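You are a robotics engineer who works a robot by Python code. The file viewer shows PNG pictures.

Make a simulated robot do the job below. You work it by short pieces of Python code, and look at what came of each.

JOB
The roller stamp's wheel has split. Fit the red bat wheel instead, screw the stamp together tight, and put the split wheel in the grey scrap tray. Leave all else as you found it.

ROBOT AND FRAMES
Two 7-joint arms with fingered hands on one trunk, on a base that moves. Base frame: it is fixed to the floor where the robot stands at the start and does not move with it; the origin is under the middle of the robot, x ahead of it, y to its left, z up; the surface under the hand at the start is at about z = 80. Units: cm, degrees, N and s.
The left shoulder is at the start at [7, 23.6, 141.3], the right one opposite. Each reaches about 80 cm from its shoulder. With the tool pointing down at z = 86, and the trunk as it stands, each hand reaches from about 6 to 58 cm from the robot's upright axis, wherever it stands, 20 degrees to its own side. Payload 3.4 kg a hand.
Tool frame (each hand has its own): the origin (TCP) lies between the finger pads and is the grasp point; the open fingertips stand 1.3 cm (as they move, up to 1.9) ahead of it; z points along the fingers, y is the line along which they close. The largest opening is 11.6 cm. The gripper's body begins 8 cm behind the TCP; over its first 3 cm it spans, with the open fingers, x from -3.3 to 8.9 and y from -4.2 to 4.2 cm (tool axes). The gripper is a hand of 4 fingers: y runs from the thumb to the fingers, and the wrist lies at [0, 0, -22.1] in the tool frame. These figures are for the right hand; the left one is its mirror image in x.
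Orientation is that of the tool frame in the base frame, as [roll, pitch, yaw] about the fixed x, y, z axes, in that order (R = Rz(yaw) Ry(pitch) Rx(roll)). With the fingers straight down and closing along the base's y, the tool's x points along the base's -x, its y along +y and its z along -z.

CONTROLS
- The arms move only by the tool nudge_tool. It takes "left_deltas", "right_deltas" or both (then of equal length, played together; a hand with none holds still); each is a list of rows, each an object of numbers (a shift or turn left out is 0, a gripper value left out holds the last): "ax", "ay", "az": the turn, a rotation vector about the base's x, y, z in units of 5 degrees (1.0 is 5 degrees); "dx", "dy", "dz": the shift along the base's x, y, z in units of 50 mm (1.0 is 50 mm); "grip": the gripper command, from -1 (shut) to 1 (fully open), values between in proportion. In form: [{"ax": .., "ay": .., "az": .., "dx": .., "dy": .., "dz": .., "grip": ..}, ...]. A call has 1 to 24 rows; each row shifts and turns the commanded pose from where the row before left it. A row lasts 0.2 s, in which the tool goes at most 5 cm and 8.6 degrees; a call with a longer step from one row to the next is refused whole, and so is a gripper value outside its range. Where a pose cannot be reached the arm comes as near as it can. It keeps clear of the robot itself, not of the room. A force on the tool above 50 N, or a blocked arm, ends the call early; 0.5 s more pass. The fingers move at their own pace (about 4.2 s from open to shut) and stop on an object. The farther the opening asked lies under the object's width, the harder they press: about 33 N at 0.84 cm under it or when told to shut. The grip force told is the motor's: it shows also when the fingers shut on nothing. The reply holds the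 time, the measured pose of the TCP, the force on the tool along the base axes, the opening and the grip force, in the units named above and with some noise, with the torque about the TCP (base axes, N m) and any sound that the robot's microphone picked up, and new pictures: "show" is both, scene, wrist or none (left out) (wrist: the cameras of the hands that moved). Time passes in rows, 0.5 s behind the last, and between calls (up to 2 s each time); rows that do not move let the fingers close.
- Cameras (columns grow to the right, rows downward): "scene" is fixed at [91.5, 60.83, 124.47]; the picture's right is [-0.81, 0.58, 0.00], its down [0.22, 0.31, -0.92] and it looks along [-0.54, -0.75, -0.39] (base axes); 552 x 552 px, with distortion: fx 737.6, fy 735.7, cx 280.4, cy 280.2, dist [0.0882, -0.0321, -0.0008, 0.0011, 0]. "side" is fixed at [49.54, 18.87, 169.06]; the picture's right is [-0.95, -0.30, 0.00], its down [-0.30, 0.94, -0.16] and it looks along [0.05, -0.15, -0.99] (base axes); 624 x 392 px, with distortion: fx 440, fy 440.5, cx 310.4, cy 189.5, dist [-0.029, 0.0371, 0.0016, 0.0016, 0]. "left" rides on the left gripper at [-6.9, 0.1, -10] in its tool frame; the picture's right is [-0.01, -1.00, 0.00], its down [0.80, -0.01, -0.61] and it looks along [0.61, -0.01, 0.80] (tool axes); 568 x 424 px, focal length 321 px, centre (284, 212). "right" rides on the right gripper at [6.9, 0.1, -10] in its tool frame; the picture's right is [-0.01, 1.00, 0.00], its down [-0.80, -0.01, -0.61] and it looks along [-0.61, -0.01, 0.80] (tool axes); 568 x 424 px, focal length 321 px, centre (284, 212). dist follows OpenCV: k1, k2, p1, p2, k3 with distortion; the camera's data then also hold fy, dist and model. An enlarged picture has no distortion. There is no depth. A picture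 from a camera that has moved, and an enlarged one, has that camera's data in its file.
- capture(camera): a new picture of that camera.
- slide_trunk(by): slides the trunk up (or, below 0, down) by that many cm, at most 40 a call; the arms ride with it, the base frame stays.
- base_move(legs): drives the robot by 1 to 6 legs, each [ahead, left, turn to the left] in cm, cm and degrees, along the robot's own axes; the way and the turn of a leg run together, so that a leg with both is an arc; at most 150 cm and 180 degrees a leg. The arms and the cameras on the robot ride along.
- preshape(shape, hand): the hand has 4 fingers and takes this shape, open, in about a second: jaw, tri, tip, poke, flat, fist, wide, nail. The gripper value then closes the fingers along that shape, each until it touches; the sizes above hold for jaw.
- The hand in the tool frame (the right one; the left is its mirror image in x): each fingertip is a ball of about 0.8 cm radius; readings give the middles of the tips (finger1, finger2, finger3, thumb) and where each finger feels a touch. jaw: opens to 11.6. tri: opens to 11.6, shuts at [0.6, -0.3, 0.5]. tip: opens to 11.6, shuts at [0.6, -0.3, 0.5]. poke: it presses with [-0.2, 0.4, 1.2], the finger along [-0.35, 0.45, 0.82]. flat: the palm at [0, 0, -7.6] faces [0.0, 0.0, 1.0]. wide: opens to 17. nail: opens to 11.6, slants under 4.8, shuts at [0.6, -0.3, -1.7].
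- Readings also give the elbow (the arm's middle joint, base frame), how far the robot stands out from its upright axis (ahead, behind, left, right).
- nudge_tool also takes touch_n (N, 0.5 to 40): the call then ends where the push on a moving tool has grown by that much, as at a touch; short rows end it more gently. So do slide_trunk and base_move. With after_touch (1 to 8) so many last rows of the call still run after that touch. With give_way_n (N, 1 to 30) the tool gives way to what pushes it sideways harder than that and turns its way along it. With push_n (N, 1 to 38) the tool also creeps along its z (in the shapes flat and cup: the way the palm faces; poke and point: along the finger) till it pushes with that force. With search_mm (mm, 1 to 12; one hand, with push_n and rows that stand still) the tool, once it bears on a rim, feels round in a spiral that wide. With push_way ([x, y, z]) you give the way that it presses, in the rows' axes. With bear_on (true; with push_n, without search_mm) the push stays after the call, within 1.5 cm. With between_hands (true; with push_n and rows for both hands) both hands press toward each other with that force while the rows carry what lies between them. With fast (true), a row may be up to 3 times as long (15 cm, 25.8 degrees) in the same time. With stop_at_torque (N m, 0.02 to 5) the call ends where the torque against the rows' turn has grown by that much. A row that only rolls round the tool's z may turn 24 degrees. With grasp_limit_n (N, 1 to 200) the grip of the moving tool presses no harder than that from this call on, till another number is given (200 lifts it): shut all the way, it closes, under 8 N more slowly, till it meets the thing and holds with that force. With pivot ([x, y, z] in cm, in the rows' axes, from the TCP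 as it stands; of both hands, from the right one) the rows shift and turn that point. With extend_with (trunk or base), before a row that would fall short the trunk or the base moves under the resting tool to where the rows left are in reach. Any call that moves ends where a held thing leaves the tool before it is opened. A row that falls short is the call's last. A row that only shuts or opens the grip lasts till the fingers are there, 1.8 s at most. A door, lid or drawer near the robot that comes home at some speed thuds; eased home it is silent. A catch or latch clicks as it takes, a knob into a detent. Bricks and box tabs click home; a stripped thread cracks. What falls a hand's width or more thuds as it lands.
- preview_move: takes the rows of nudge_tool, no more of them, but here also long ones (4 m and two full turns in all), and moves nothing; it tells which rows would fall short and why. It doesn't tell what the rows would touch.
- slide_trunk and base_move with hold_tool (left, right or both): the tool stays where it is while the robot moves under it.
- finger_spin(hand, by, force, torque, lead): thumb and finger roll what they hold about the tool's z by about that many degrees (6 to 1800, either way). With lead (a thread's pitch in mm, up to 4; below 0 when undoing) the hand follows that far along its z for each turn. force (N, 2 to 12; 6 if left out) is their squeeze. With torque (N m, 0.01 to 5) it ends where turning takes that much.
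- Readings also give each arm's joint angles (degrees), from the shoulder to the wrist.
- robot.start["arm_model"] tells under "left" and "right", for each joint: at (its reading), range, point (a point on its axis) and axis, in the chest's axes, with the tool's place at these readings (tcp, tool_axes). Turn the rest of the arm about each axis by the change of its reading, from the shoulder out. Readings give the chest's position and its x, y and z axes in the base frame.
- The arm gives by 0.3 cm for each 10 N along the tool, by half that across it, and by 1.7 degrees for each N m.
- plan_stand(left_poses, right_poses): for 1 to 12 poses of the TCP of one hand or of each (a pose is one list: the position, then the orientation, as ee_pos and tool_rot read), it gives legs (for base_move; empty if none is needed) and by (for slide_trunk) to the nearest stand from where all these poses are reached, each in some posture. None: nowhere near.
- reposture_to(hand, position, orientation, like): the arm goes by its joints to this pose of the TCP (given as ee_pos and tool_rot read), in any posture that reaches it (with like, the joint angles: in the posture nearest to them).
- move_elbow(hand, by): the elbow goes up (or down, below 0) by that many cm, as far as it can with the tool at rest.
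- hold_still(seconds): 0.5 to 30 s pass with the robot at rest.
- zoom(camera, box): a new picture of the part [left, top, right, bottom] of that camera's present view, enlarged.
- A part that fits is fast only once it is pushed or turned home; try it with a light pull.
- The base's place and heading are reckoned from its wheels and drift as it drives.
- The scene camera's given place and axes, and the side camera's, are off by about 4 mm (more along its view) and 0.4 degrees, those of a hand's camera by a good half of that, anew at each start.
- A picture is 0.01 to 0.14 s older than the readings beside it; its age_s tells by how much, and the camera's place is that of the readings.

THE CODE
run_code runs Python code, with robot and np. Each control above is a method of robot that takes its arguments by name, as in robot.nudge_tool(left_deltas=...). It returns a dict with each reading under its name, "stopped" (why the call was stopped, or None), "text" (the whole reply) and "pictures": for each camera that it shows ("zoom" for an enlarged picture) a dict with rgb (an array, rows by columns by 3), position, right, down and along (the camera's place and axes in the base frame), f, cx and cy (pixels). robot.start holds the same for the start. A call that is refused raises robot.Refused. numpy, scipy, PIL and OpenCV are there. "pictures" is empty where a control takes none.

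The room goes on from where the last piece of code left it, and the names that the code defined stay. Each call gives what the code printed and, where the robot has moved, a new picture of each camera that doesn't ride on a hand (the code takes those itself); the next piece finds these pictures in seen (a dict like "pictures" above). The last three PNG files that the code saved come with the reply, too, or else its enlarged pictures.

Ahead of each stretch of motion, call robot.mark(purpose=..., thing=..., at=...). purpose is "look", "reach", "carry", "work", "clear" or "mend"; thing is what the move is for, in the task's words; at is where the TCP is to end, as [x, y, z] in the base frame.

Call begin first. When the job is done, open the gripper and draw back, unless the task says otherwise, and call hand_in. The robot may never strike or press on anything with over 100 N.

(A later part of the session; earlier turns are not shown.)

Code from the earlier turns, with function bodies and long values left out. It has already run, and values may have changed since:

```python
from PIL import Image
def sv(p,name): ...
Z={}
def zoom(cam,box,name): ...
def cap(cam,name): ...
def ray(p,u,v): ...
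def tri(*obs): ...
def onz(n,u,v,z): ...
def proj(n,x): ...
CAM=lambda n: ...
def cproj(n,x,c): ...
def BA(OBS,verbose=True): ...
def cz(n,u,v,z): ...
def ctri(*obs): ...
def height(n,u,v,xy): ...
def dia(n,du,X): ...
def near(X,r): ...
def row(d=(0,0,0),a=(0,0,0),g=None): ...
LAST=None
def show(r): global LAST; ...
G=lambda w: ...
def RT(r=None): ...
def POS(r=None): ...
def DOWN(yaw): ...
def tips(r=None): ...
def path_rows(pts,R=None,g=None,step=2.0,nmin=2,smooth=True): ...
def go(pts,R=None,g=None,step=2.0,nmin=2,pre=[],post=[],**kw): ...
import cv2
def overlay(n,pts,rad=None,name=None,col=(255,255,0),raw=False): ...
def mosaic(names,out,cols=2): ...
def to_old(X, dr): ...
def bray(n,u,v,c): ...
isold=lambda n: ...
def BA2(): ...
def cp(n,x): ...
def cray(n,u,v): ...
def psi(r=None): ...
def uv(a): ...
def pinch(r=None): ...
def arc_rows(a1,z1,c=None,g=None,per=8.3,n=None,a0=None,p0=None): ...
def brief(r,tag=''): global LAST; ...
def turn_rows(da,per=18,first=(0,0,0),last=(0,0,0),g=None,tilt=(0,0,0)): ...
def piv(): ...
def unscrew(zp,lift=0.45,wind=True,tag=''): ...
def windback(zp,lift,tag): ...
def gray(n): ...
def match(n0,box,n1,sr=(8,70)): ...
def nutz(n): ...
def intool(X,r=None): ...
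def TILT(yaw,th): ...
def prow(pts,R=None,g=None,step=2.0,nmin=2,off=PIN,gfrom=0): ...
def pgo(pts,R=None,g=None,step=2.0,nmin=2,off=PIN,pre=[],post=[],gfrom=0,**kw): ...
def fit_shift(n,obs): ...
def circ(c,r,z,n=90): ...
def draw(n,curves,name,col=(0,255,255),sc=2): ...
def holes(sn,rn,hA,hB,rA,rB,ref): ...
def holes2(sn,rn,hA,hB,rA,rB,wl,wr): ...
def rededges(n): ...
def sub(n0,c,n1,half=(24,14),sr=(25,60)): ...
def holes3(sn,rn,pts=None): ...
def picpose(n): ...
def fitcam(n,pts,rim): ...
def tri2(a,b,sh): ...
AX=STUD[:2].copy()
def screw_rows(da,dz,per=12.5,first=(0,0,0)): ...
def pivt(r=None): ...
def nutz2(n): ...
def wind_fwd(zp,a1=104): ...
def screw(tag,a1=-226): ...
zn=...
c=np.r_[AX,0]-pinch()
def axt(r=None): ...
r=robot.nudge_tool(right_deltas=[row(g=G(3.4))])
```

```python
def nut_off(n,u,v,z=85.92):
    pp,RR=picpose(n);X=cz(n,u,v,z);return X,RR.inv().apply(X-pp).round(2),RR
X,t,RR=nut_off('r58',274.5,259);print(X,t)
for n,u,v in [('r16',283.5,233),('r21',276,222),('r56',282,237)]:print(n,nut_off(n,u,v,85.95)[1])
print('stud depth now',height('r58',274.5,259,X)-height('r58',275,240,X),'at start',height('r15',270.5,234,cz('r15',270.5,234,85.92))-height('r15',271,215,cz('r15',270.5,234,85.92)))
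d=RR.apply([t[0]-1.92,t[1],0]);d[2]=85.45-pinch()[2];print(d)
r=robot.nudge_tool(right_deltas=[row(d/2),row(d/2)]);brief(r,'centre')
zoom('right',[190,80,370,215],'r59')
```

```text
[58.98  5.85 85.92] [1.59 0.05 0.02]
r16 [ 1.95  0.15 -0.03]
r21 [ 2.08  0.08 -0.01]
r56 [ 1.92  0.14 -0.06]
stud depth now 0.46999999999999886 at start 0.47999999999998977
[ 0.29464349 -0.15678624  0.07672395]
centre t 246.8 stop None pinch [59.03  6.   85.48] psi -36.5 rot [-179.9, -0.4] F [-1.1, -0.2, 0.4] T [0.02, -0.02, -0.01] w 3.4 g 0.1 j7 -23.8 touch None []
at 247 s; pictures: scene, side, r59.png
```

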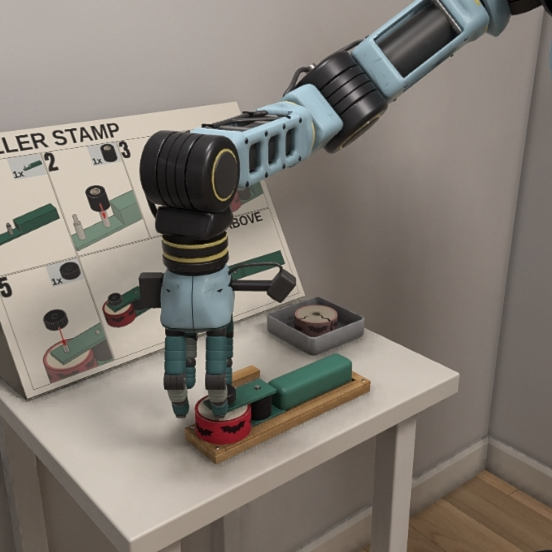

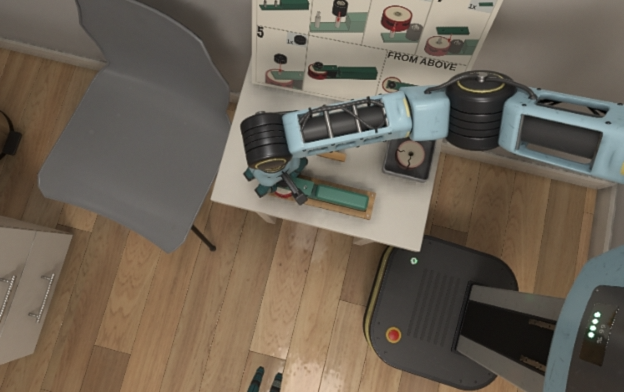

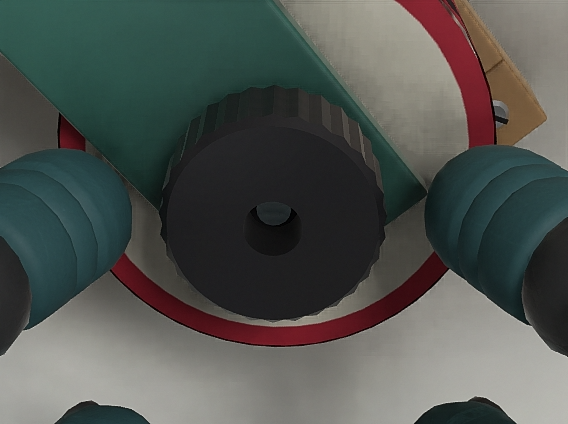

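```python
robot.mark(purpose='work',thing='nut of the roller stamp',at=np.r_[pinch()[:2]+1.9*uv(-60),85.9].tolist())
r=robot.nudge_tool(right_deltas=[row(g=G(0.6)),row(),row()],grasp_limit_n=22);brief(r,'grip');print(axt(),r['right_fingertips'])
zoom('right',[215,100,335,190],'rT0')
r=robot.nudge_tool(right_deltas=[row((0,0,-0.06),(0,0,-2))]+[row(a=(0,0,-2))]*3,pivot=piv(),stop_at_torque=0.3);brief(r,'tight');print(axt(),r['right_fingertips'])
zoom('right',[215,100,335,190],'rT1');zoom('scene',[175,280,385,490],'s47')
```

```text
grip t 248.1 stop None pinch [59.05  5.98 85.46] psi -36.8 rot [-179.9, -0.5] F [-0.2, -0.8, -0.2] T [-0.01, 0.0, -0.01] w 1.89 g 10.0 j7 -23.8 touch [[2.04, 1.28, 0.44], None, None, [1.96, -1.34, 0.41]] []
-0.024 [[1.87, 1.85, 0.44], [-1.96, 0.61, 0.08], [-1.91, -0.73, 0.07], [1.88, -1.8, 0.35]]
tight t 249.9 stop None pinch [59.12  5.94 85.48] psi -44.4 rot [-180.0, -0.3] F [-1.1, -2.3, 2.4] T [0.04, 0.04, 0.07] w 1.91 g 18.8 j7 -16.3 touch [[1.95, 1.27, 0.47], None, None, [1.94, -1.27, 0.51]] []
0.024 [[1.87, 1.85, 0.44], [-1.89, 0.6, -0.12], [-1.88, -0.56, -0.04], [1.79, -1.81, 0.43]]
at 250 s; pictures: scene, side, rT0.png, rT1.png, s47.png
```

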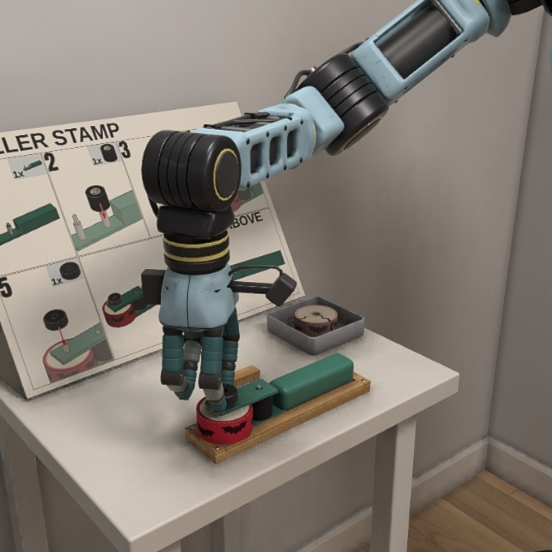

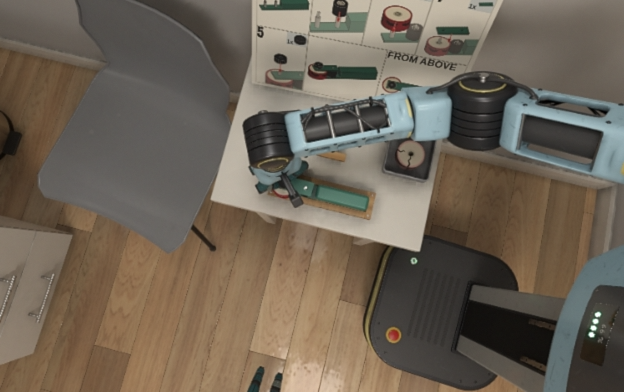

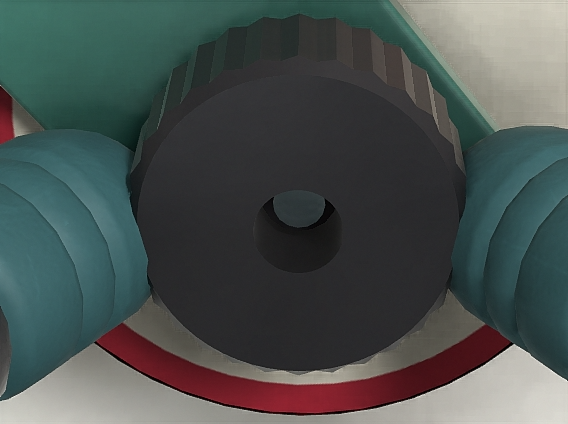

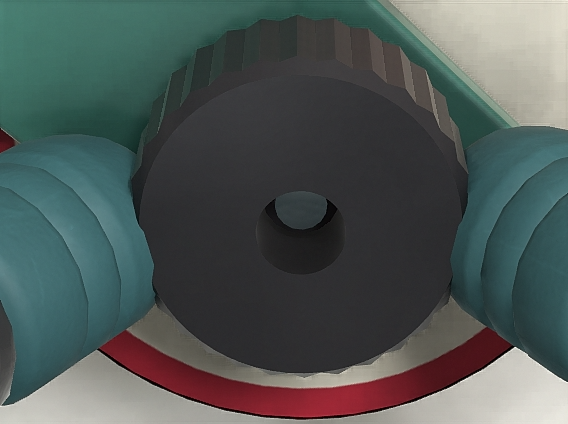

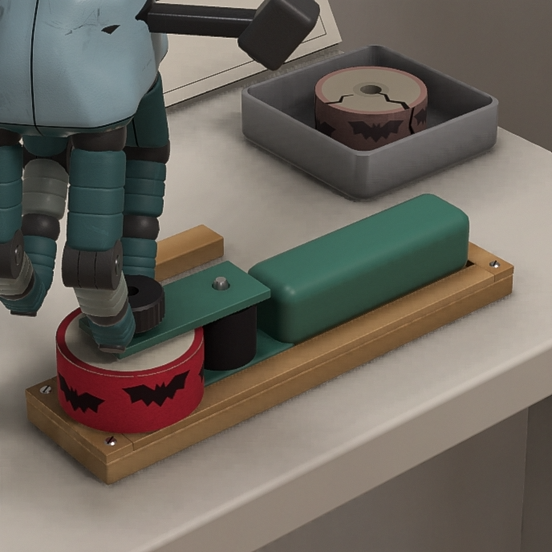

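```python
def tighten(da,tag,lim=0.3,per=2.5,first=(0,0,0)):
    n=int(round(da/per))
    r=robot.nudge_tool(right_deltas=[row(first,(0,0,-da/n))]+[row(a=(0,0,-da/n))]*(n-1),pivot=piv(),stop_at_torque=lim);brief(r,'tight')
    zoom('right',[215,100,335,190],'rT'+tag);zoom('scene',[175,280,385,490],'sT'+tag)
    m=sub('rT0',(298,231),'rT'+tag,(55,55),(50,80));h=sub('b',(440,240),'sT'+tag,(50,50),(12,25))
    print('  torque',axt(),'tips',r['right_fingertips'][0],r['right_fingertips'][3],'nut in hand',m,'handle',h)
    return r,m[0],h[0]
for k in range(2,6):
    r,m,h=tighten(15,str(k))
    if r['stopped'] or axt()>0.1 or abs(m[1]-231)>18 or abs(h[1]-240)>3 or np.linalg.norm(r['right_contact_force'][:2])>5:break
```

```text
tight t 251.9 stop None pinch [58.99  6.01 85.38] psi -59.5 rot [180.0, -0.5] F [0.1, -3.3, 0.5] T [-0.06, 0.08, 0.04] w 1.84 g 22.7 j7 -1.8 touch [[2.01, 1.27, 0.38], None, None, [2.0, -1.23, 0.56]] []
  torque 0.01 tips [1.83, 1.65, 0.38] [1.79, -1.71, 0.34] nut in hand ((297.1, 226.7), 0.91) handle ((441.2, 239.9), 0.99)
tight t 253.7 stop None pinch [59.12  5.96 85.36] psi -74.2 rot [-179.9, 0.1] F [-1.4, -1.3, -0.6] T [-0.04, 0.05, 0.07] w 1.85 g 22.1 j7 12.9 touch [[1.97, 1.22, 0.39], None, None, [1.84, -1.26, 0.4]] []
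  torque 0.038 tips [1.83, 1.65, 0.38] [1.79, -1.71, 0.34] nut in hand ((297.8, 223.3), 0.88) handle ((441.1, 239.9), 0.99)
tight t 255.6 stop None pinch [59.18  5.92 85.62] psi -89.1 rot [-179.8, -0.1] F [-0.5, -1.4, 0.2] T [-0.04, -0.03, 0.08] w 1.85 g 22.2 j7 27.3 touch [[1.95, 1.17, 0.34], None, None, [1.97, -1.3, 0.4]] []
  torque 0.07 tips [1.83, 1.65, 0.38] [1.92, -1.65, 0.45] nut in hand ((297.9, 219.5), 0.82) handle ((441.0, 239.9), 0.98)
tight t 257.4 stop None pinch [58.86  5.9  85.37] psi -104.2 rot [-180.0, -0.1] F [-0.9, -1.9, 1.2] T [0.02, 0.01, 0.08] w 1.85 g 22.2 j7 41.9 touch [[1.99, 1.18, 0.41], None, None, [1.97, -1.32, 0.54]] []
  torque 0.072 tips [1.83, 1.65, 0.38] [1.92, -1.65, 0.45] nut in hand ((295.4, 216.3), 0.82) handle ((440.8, 240.0), 0.98)
at 257 s; pictures: scene, side, sT4.png, rT5.png, sT5.png
```

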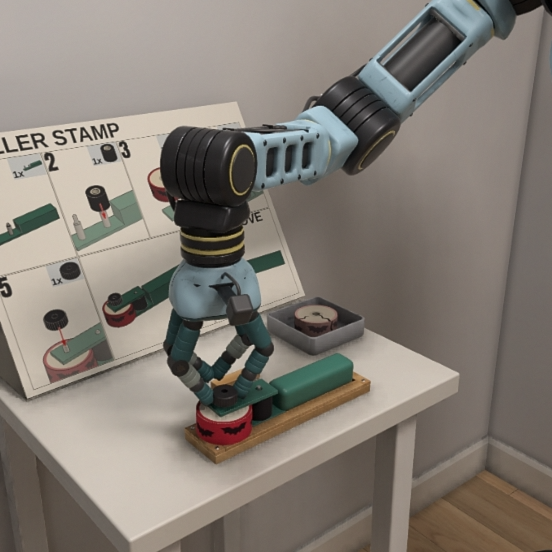

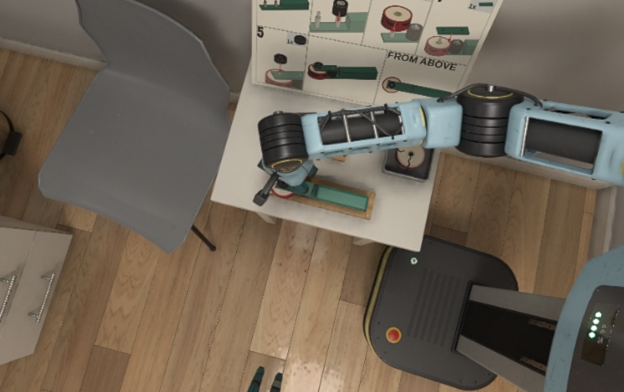

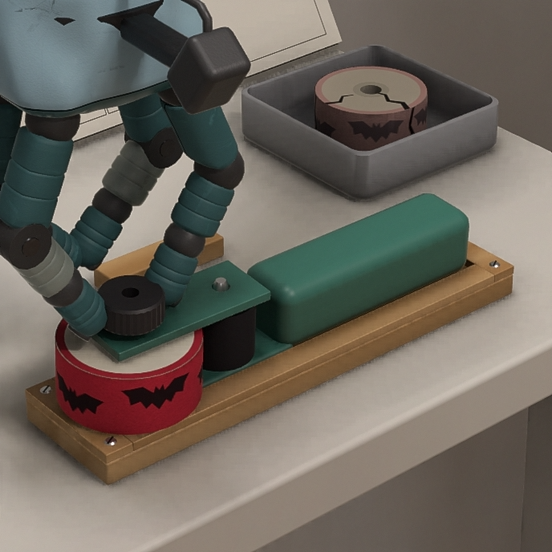

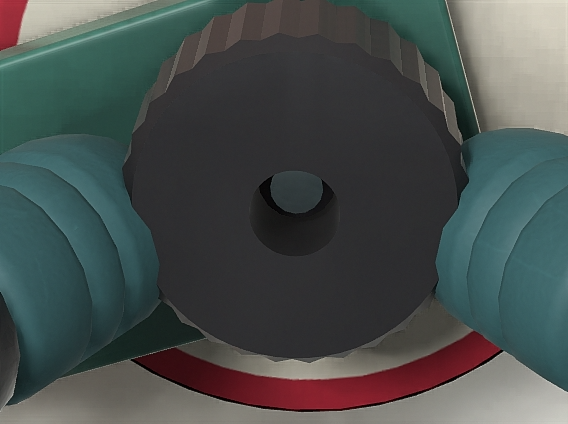

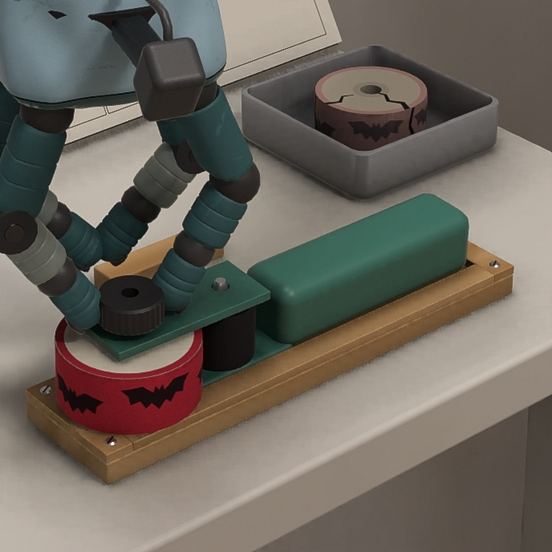

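```python
def enh(n,box,sc=2,g=2.2):
    im=Z[n]['rgb'][box[1]:box[3],box[0]:box[2]].astype(np.float32);im=np.clip(im*g,0,255).astype(np.uint8);return cv2.resize(im,None,fx=sc,fy=sc,interpolation=cv2.INTER_CUBIC)
zoom('scene',[188,360,288,460],'s48')
mosaic([enh('rT%d'%k,(140,0,460,130),1.7) for k in range(6)],'m.png')
mosaic([enh('s1',(80,110,320,330),2.3),enh('s48',(80,110,320,330),2.3)],'m2.png')
```

```text
at 257 s; pictures: s48.png, m.png, m2.png
```

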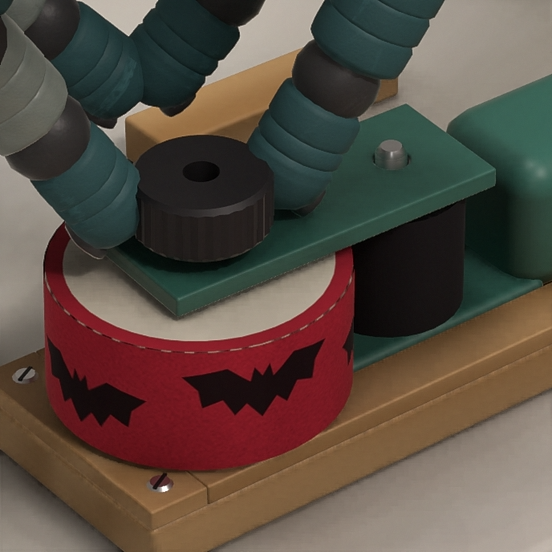

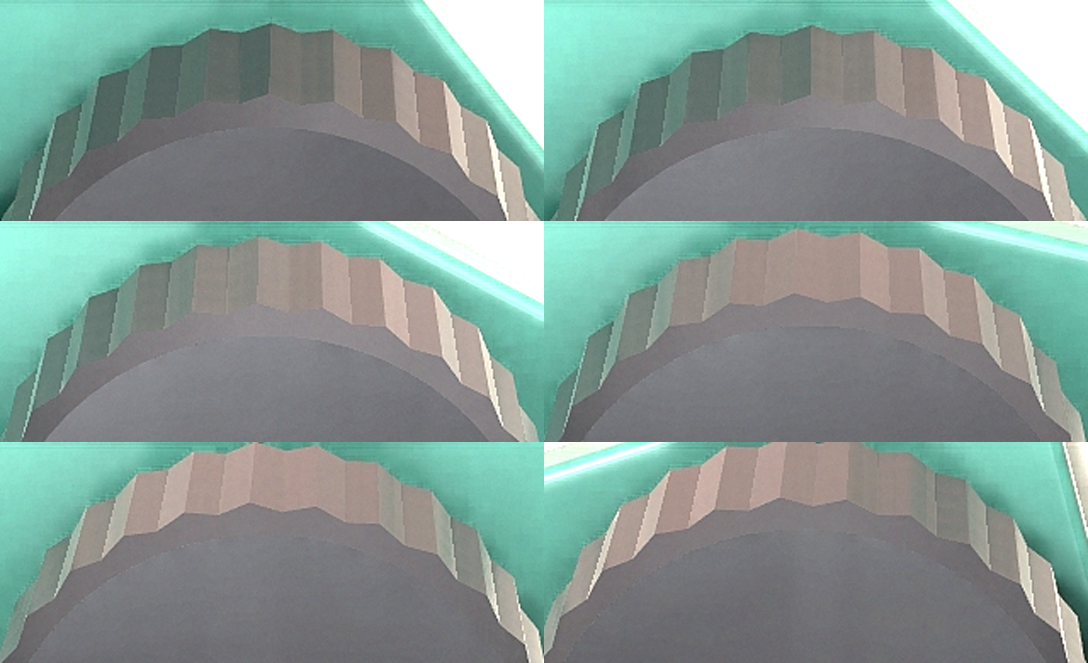

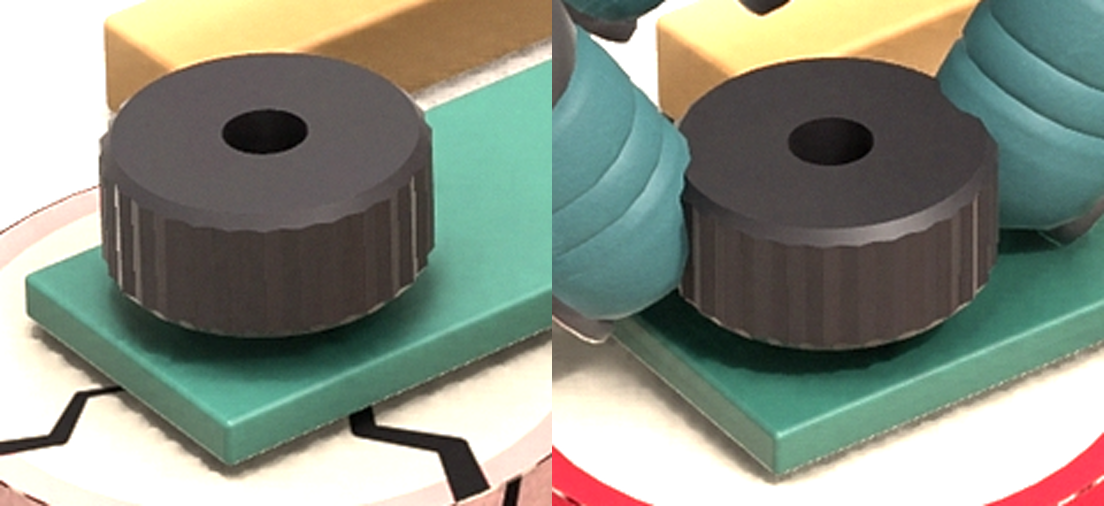

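```python
for k in range(6,10):
    F=np.array(LAST['right_contact_force']);f=np.clip(0.04*F,-0.1,0.1);f[2]=0
    r,m,h=tighten(19.3,str(k),first=f)
    if r['stopped'] or axt()>0.14 or abs(m[1]-231)>28 or abs(h[1]-240)>3 or np.linalg.norm(r['right_contact_force'][:2])>5:break
mosaic([enh('rT%d'%j,(140,0,460,130),1.7) for j in range(5,k+1)],'m.png')
```

```text
tight t 259.2 stop stopped in row 5 (right hand): the torque grew by the amount asked; the commanded pose is now the measured one pinch [58.98  5.83 85.29] psi -113.3 rot [179.8, -0.4] F [-0.4, 1.6, 1.0] T [0.09, -0.09, 0.32] w 1.85 g 21.3 j7 51.3 touch [[1.63, 1.57, 0.86], None, None, [1.99, -1.45, 0.56]] []
  torque 0.301 tips [1.83, 1.65, 0.38] [1.87, -1.67, 0.42] nut in hand ((293.8, 230.9), 0.85) handle ((440.7, 240.0), 0.98)
at 259 s; pictures: scene, side, rT6.png, sT6.png, m.png
```

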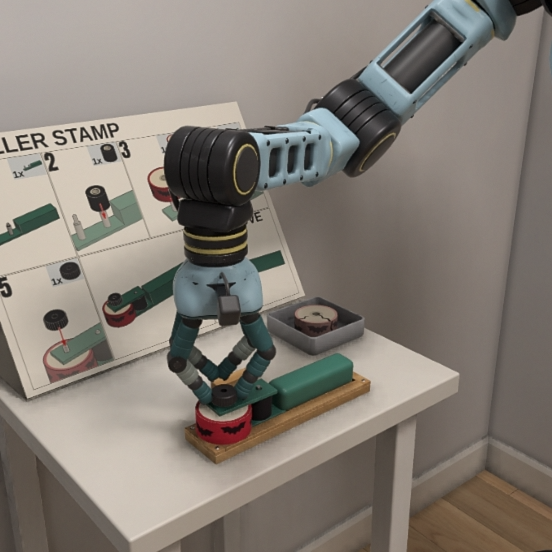

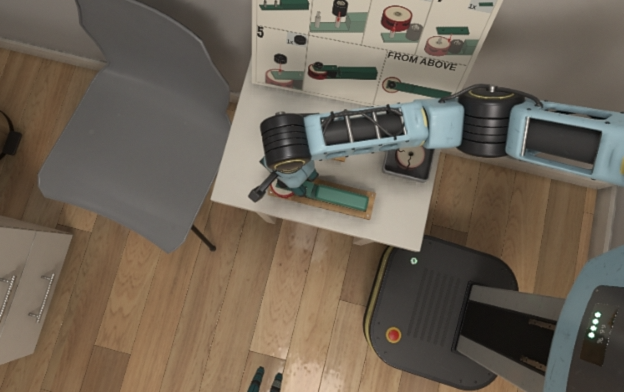

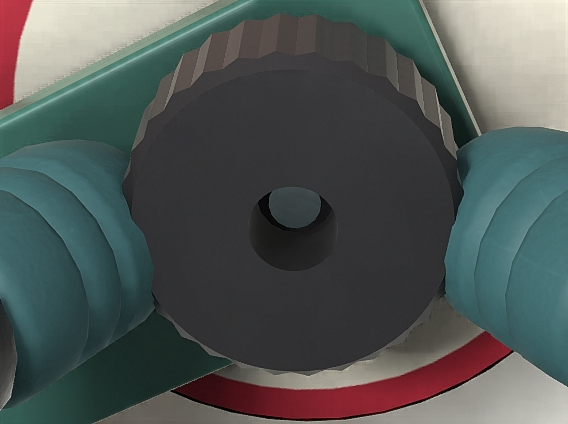

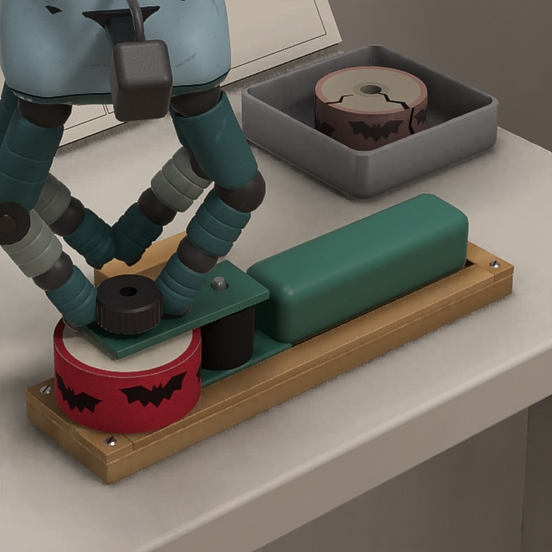

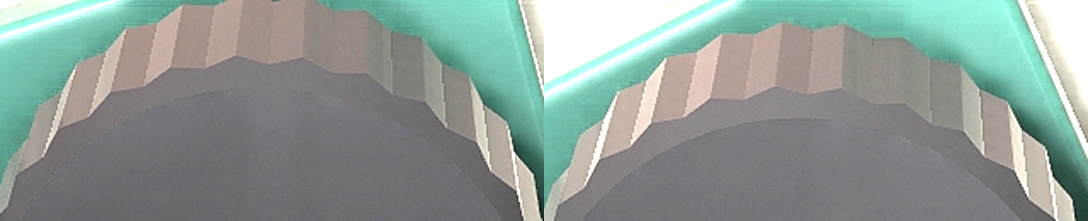

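```python
zoom('scene',[192,375,262,445],'s49')
Image.fromarray(enh('s49',(0,0,552,400),1.8,1.6)).save('m.png')
print(tips())
```

```text
[[60.47  5.11 85.37]
 [57.93  2.14 85.67]
 [57.02  2.52 85.71]
 [57.44  6.46 85.32]]
at 259 s; pictures: s49.png, m.png
```

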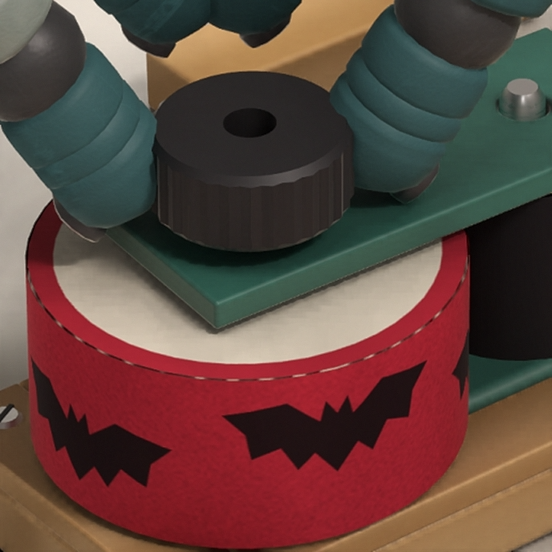

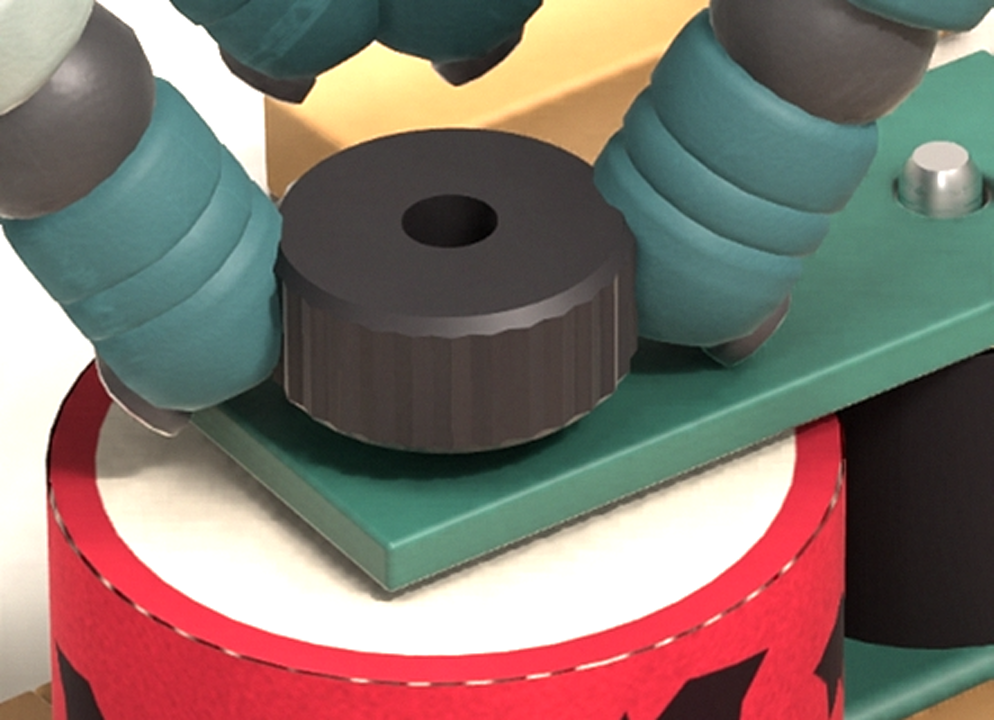

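```python
robot.mark(purpose='mend',thing='nut of the roller stamp',at=(POS()+[0,0,0.35]).tolist())
r=robot.nudge_tool(right_deltas=[row(g=G(3.3))]);brief(r,'open')
zoom('right',[215,100,335,190],'r60');m=sub('rT0',(298,231),'r60',(55,55),(50,80));X,t,RR=nut_off('r60',*m[0],85.88);print(m,X,t)
d=RR.apply([t[0]-1.95,t[1]-0.08,0]);d[2]=0.36;print(d)
r=robot.nudge_tool(right_deltas=[row(d/2),row(d/2)]);brief(r,'raise')
zoom('right',[215,100,335,190],'r61');m=sub('rT0',(298,231),'r61',(55,55),(50,80));X,t,RR=nut_off('r61',*m[0],85.88);print(m,X,t)
zoom('scene',[192,375,262,445],'s50');print('nut z',height('s50',*sub('s49',(250,123),'s50',(40,20),(20,20))[0],X))
```

```text
open t 260.6 stop None pinch [59.02  5.8  85.29] psi -113.9 rot [-179.9, -0.3] F [-0.6, 1.0, 0.1] T [0.02, 0.0, 0.04] w 3.47 g 0.1 j7 51.8 touch None []
((295.7, 242.7), 0.9) [59.03  5.87 85.88] [1.95 0.07 0.18]
[-0.00914962  0.00403523  0.36      ]
raise t 261.5 stop None pinch [58.96  5.81 85.84] psi -113.9 rot [-179.9, -0.3] F [-0.5, 0.6, 0.1] T [0.03, 0.01, 0.0] w 3.41 g 0.1 j7 51.9 touch None []
((293.7, 221.5), 0.87) [59.05  5.85 85.88] [2.06 0.06 0.31]
nut z 85.85
at 261 s; pictures: scene, side, r60.png, r61.png, s50.png
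```

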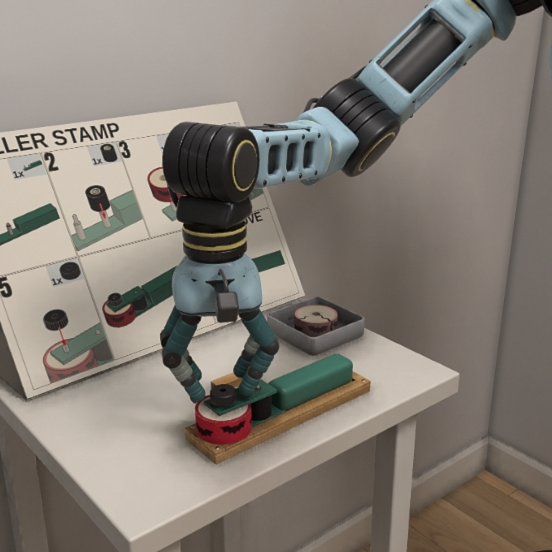

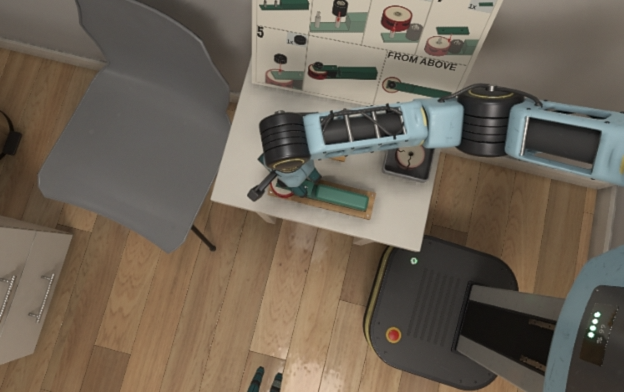

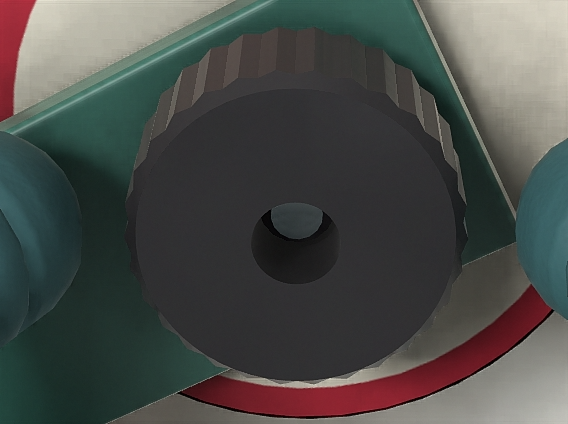

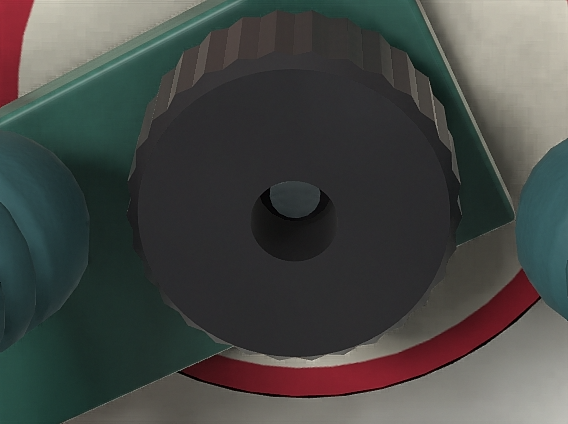

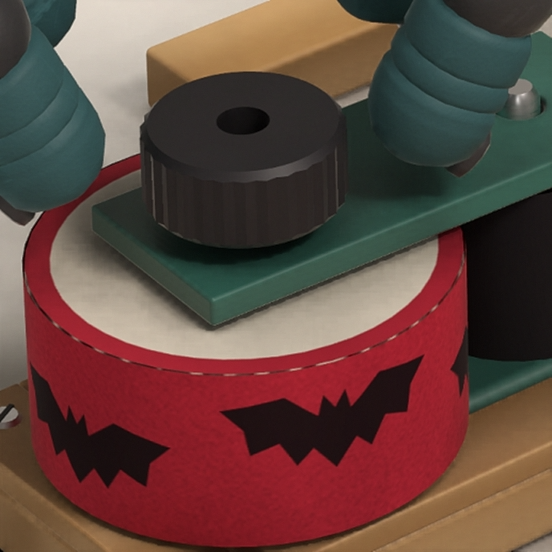

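```python
robot.mark(purpose='work',thing='nut of the roller stamp',at=np.r_[pinch()[:2]+1.9*uv(-150),86.15].tolist())
r=robot.nudge_tool(right_deltas=[row(g=G(0.5)),row(),row(),row()],grasp_limit_n=22);brief(r,'grip');print(axt(),r['right_fingertips'])
zoom('right',[215,100,335,190],'rT7');zoom('scene',[192,375,262,445],'s51')
m=sub('rT0',(298,231),'rT7',(55,55),(50,80));print(m)
if abs(m[0][1]-222)<15:
    r,m,h=tighten(32,'8',first=(0.02,0.04,-0.03))
    zoom('scene',[192,375,262,445],'s52')
    mosaic([enh('rT%d'%j,(140,0,460,130),1.7) for j in (7,8)]+['s51','s52'],'m.png')
```

```text
grip t 262.8 stop None pinch [58.93  5.82 85.81] psi -113.9 rot [-179.9, -0.2] F [-1.0, -1.1, -0.6] T [-0.03, 0.03, 0.0] w 2.0 g 10.3 j7 52.0 touch [[2.03, 1.22, 0.4], None, None, [1.9, -1.27, 0.4]] []
-0.009 [[1.96, 1.73, 0.43], [-1.92, 0.63, -0.04], [-1.93, -0.56, 0.07], [1.89, -1.77, 0.46]]
((296.9, 220.3), 0.89)
tight t 265.9 stop None pinch [59.02  5.86 85.71] psi -145.5 rot [179.9, 0.0] F [0.4, 0.2, -1.3] T [-0.04, 0.01, 0.12] w 1.91 g 21.7 j7 81.9 touch [[1.89, 1.19, 0.35], None, None, [1.83, -1.2, 0.43]] []
  torque 0.121 tips [1.85, 1.72, 0.38] [1.82, -1.72, 0.33] nut in hand ((297.5, 228.9), 0.83) handle ((439.9, 240.2), 0.98)
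at 266 s; pictures: scene, side, sT8.png, s52.png, m.png
```

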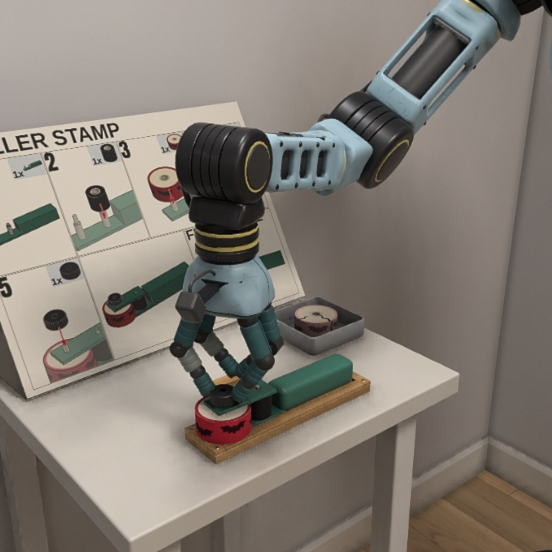

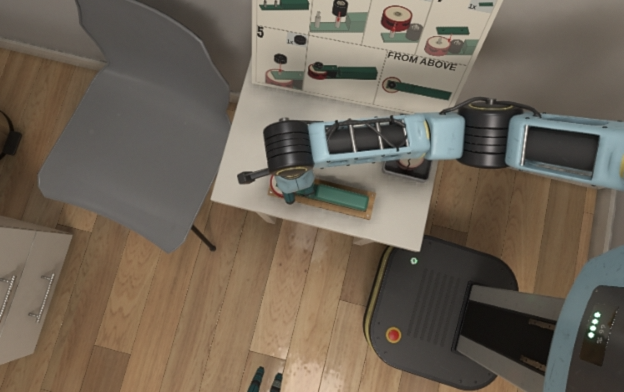

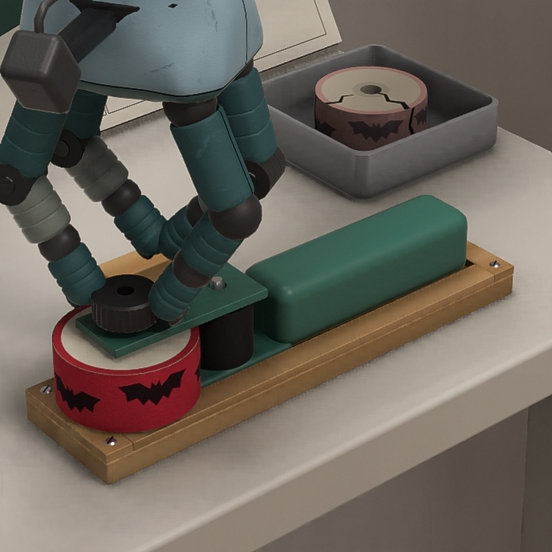

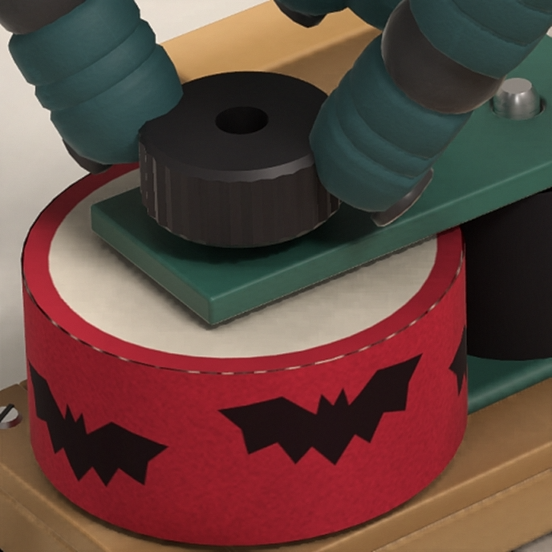

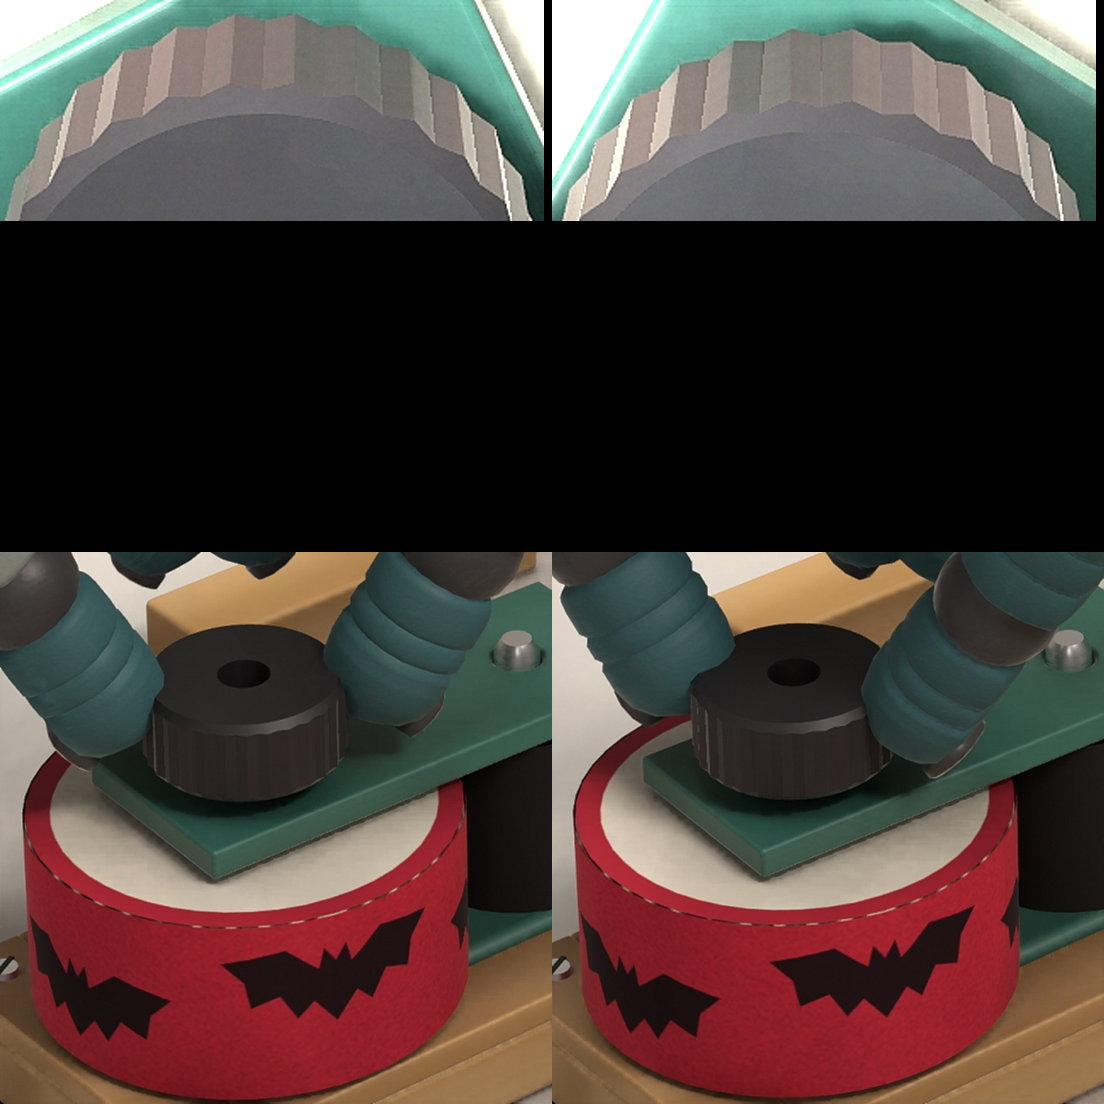

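```python
ks=[8]
for k in range(9,12):
    F=np.array(LAST['right_contact_force']);f=np.clip(0.03*F,-0.07,0.07);f[2]=0
    r,m,h=tighten(19.3,str(k),lim=max(0.08,0.33-axt()),first=f);ks.append(k)
    if r['stopped'] or axt()>0.25 or abs(m[1]-224)>28 or abs(h[1]-240)>3 or np.linalg.norm(r['right_contact_force'][:2])>5:break
zoom('scene',[192,375,262,445],'s53')
mosaic([enh('rT%d'%j,(140,0,460,130),1.7) for j in ks],'m.png')
```

```text
tight t 268.0 stop None pinch [58.91  6.07 85.69] psi -164.8 rot [180.0, -0.1] F [0.6, -0.2, -0.5] T [-0.03, 0.02, 0.24] w 1.9 g 22.1 j7 99.4 touch [[1.8, 1.23, 0.42], None, None, [1.82, -1.28, 0.48]] []
  torque 0.247 tips [1.85, 1.72, 0.38] [1.82, -1.72, 0.33] nut in hand ((297.7, 236.1), 0.65) handle ((440.2, 240.2), 0.97)
tight t 270.5 stop stopped in row 8 (right hand): the torque grew by the amount asked; the commanded pose is now the measured one pinch [59.09  5.86 85.74] psi -182.3 rot [179.9, 0.0] F [0.8, -1.8, -0.4] T [-0.02, 0.01, 0.26] w 1.9 g 22.8 j7 115.0 touch [[1.81, 1.32, 0.39], None, None, [1.96, -1.31, 0.37]] []
  torque 0.294 tips [1.85, 1.72, 0.38] [1.84, -1.71, 0.39] nut in hand ((298.0, 237.3), 0.83) handle ((440.3, 240.2), 0.97)
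at 270 s; pictures: scene, side, sT10.png, s53.png, m.png
```

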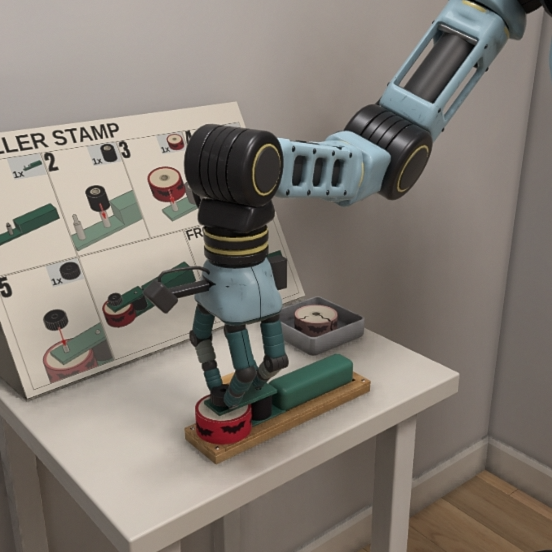

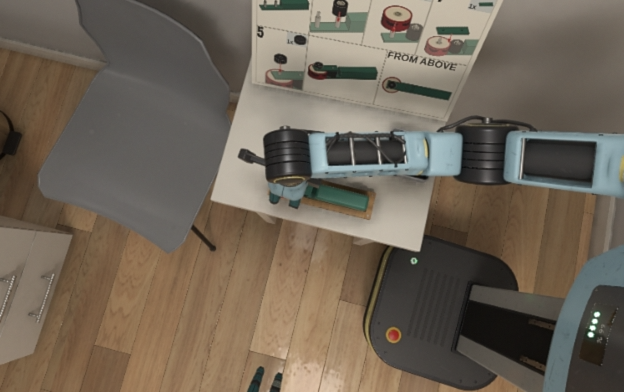

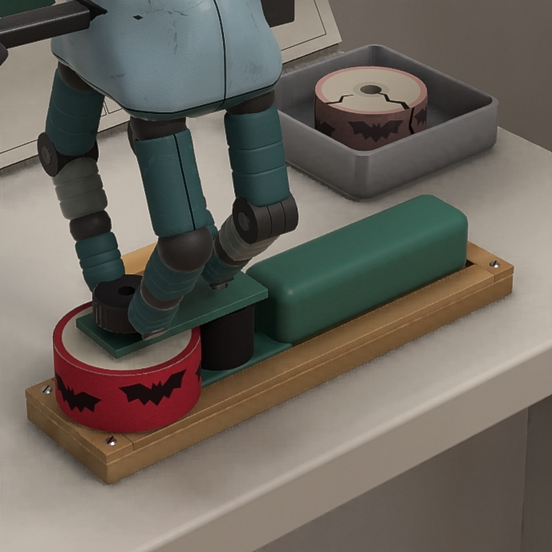

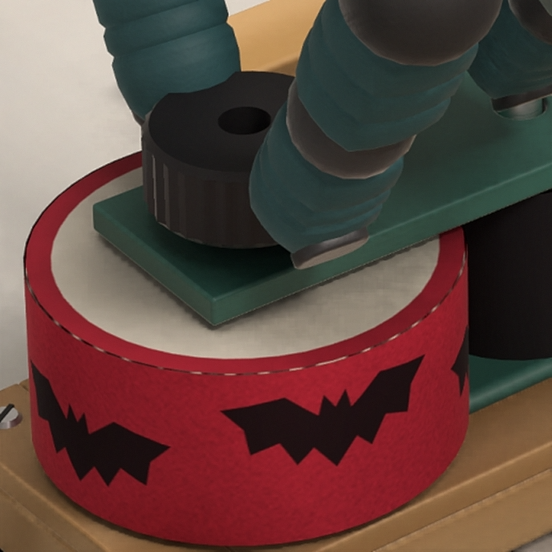

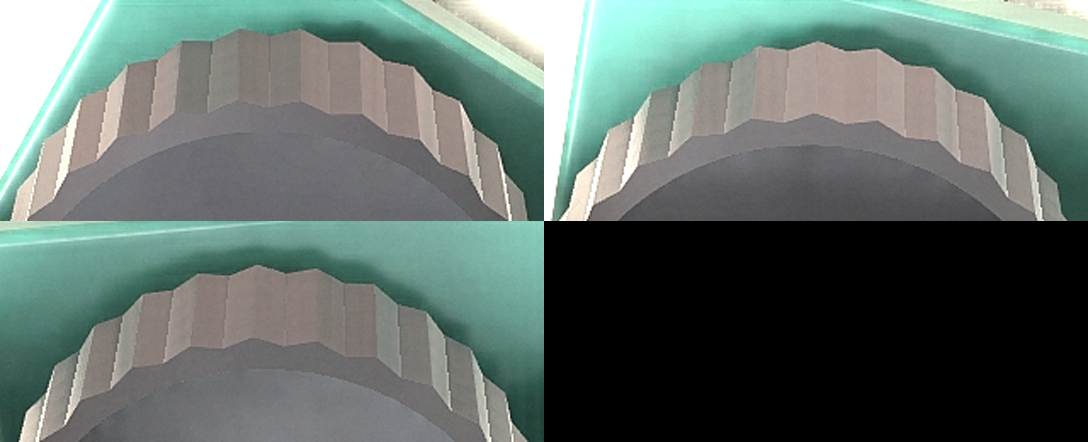

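```python
r=robot.nudge_tool(right_deltas=[row(),row(),row()],grasp_limit_n=31);brief(r,'firm');print(axt(),r['right_fingertips'])
zoom('right',[215,100,335,190],'rT11');zoom('scene',[192,375,262,445],'s54')
r,m,h=tighten(7.5,'12',lim=0.2,per=1.5,first=np.r_[0.04*uv(psi()),0])
zoom('scene',[192,375,262,445],'s55')
mosaic([enh('rT%d'%j,(140,0,460,130),1.7) for j in (11,12)]+[enh(n,(120,130,300,203),3,2.8) for n in ('s52','s53','s54','s55')],'m.png')
```

```text
firm t 271.7 stop None pinch [59.09  5.87 85.73] psi -182.2 rot [179.8, -0.1] F [0.5, -0.2, -0.4] T [0.03, 0.01, 0.3] w 1.89 g 30.9 j7 115.0 touch [[1.84, 1.28, 0.43], None, None, [1.86, -1.36, 0.4]] []
0.303 [[1.85, 1.72, 0.38], [-1.9, 0.52, 0.03], [-1.94, -0.42, 0.0], [1.84, -1.71, 0.39]]
tight t 273.4 stop None pinch [59.05  5.96 85.76] psi -189.7 rot [179.7, -0.3] F [0.3, 0.2, 0.3] T [-0.02, 0.01, 0.35] w 1.89 g 31.2 j7 121.5 touch [[1.78, 1.3, 0.37], None, None, [1.96, -1.31, 0.43]] []
  torque 0.345 tips [1.85, 1.72, 0.38] [1.84, -1.71, 0.39] nut in hand ((298.3, 237.5), 0.84) handle ((440.5, 240.1), 0.97)
at 273 s; pictures: scene, side, sT12.png, s55.png, m.png
```

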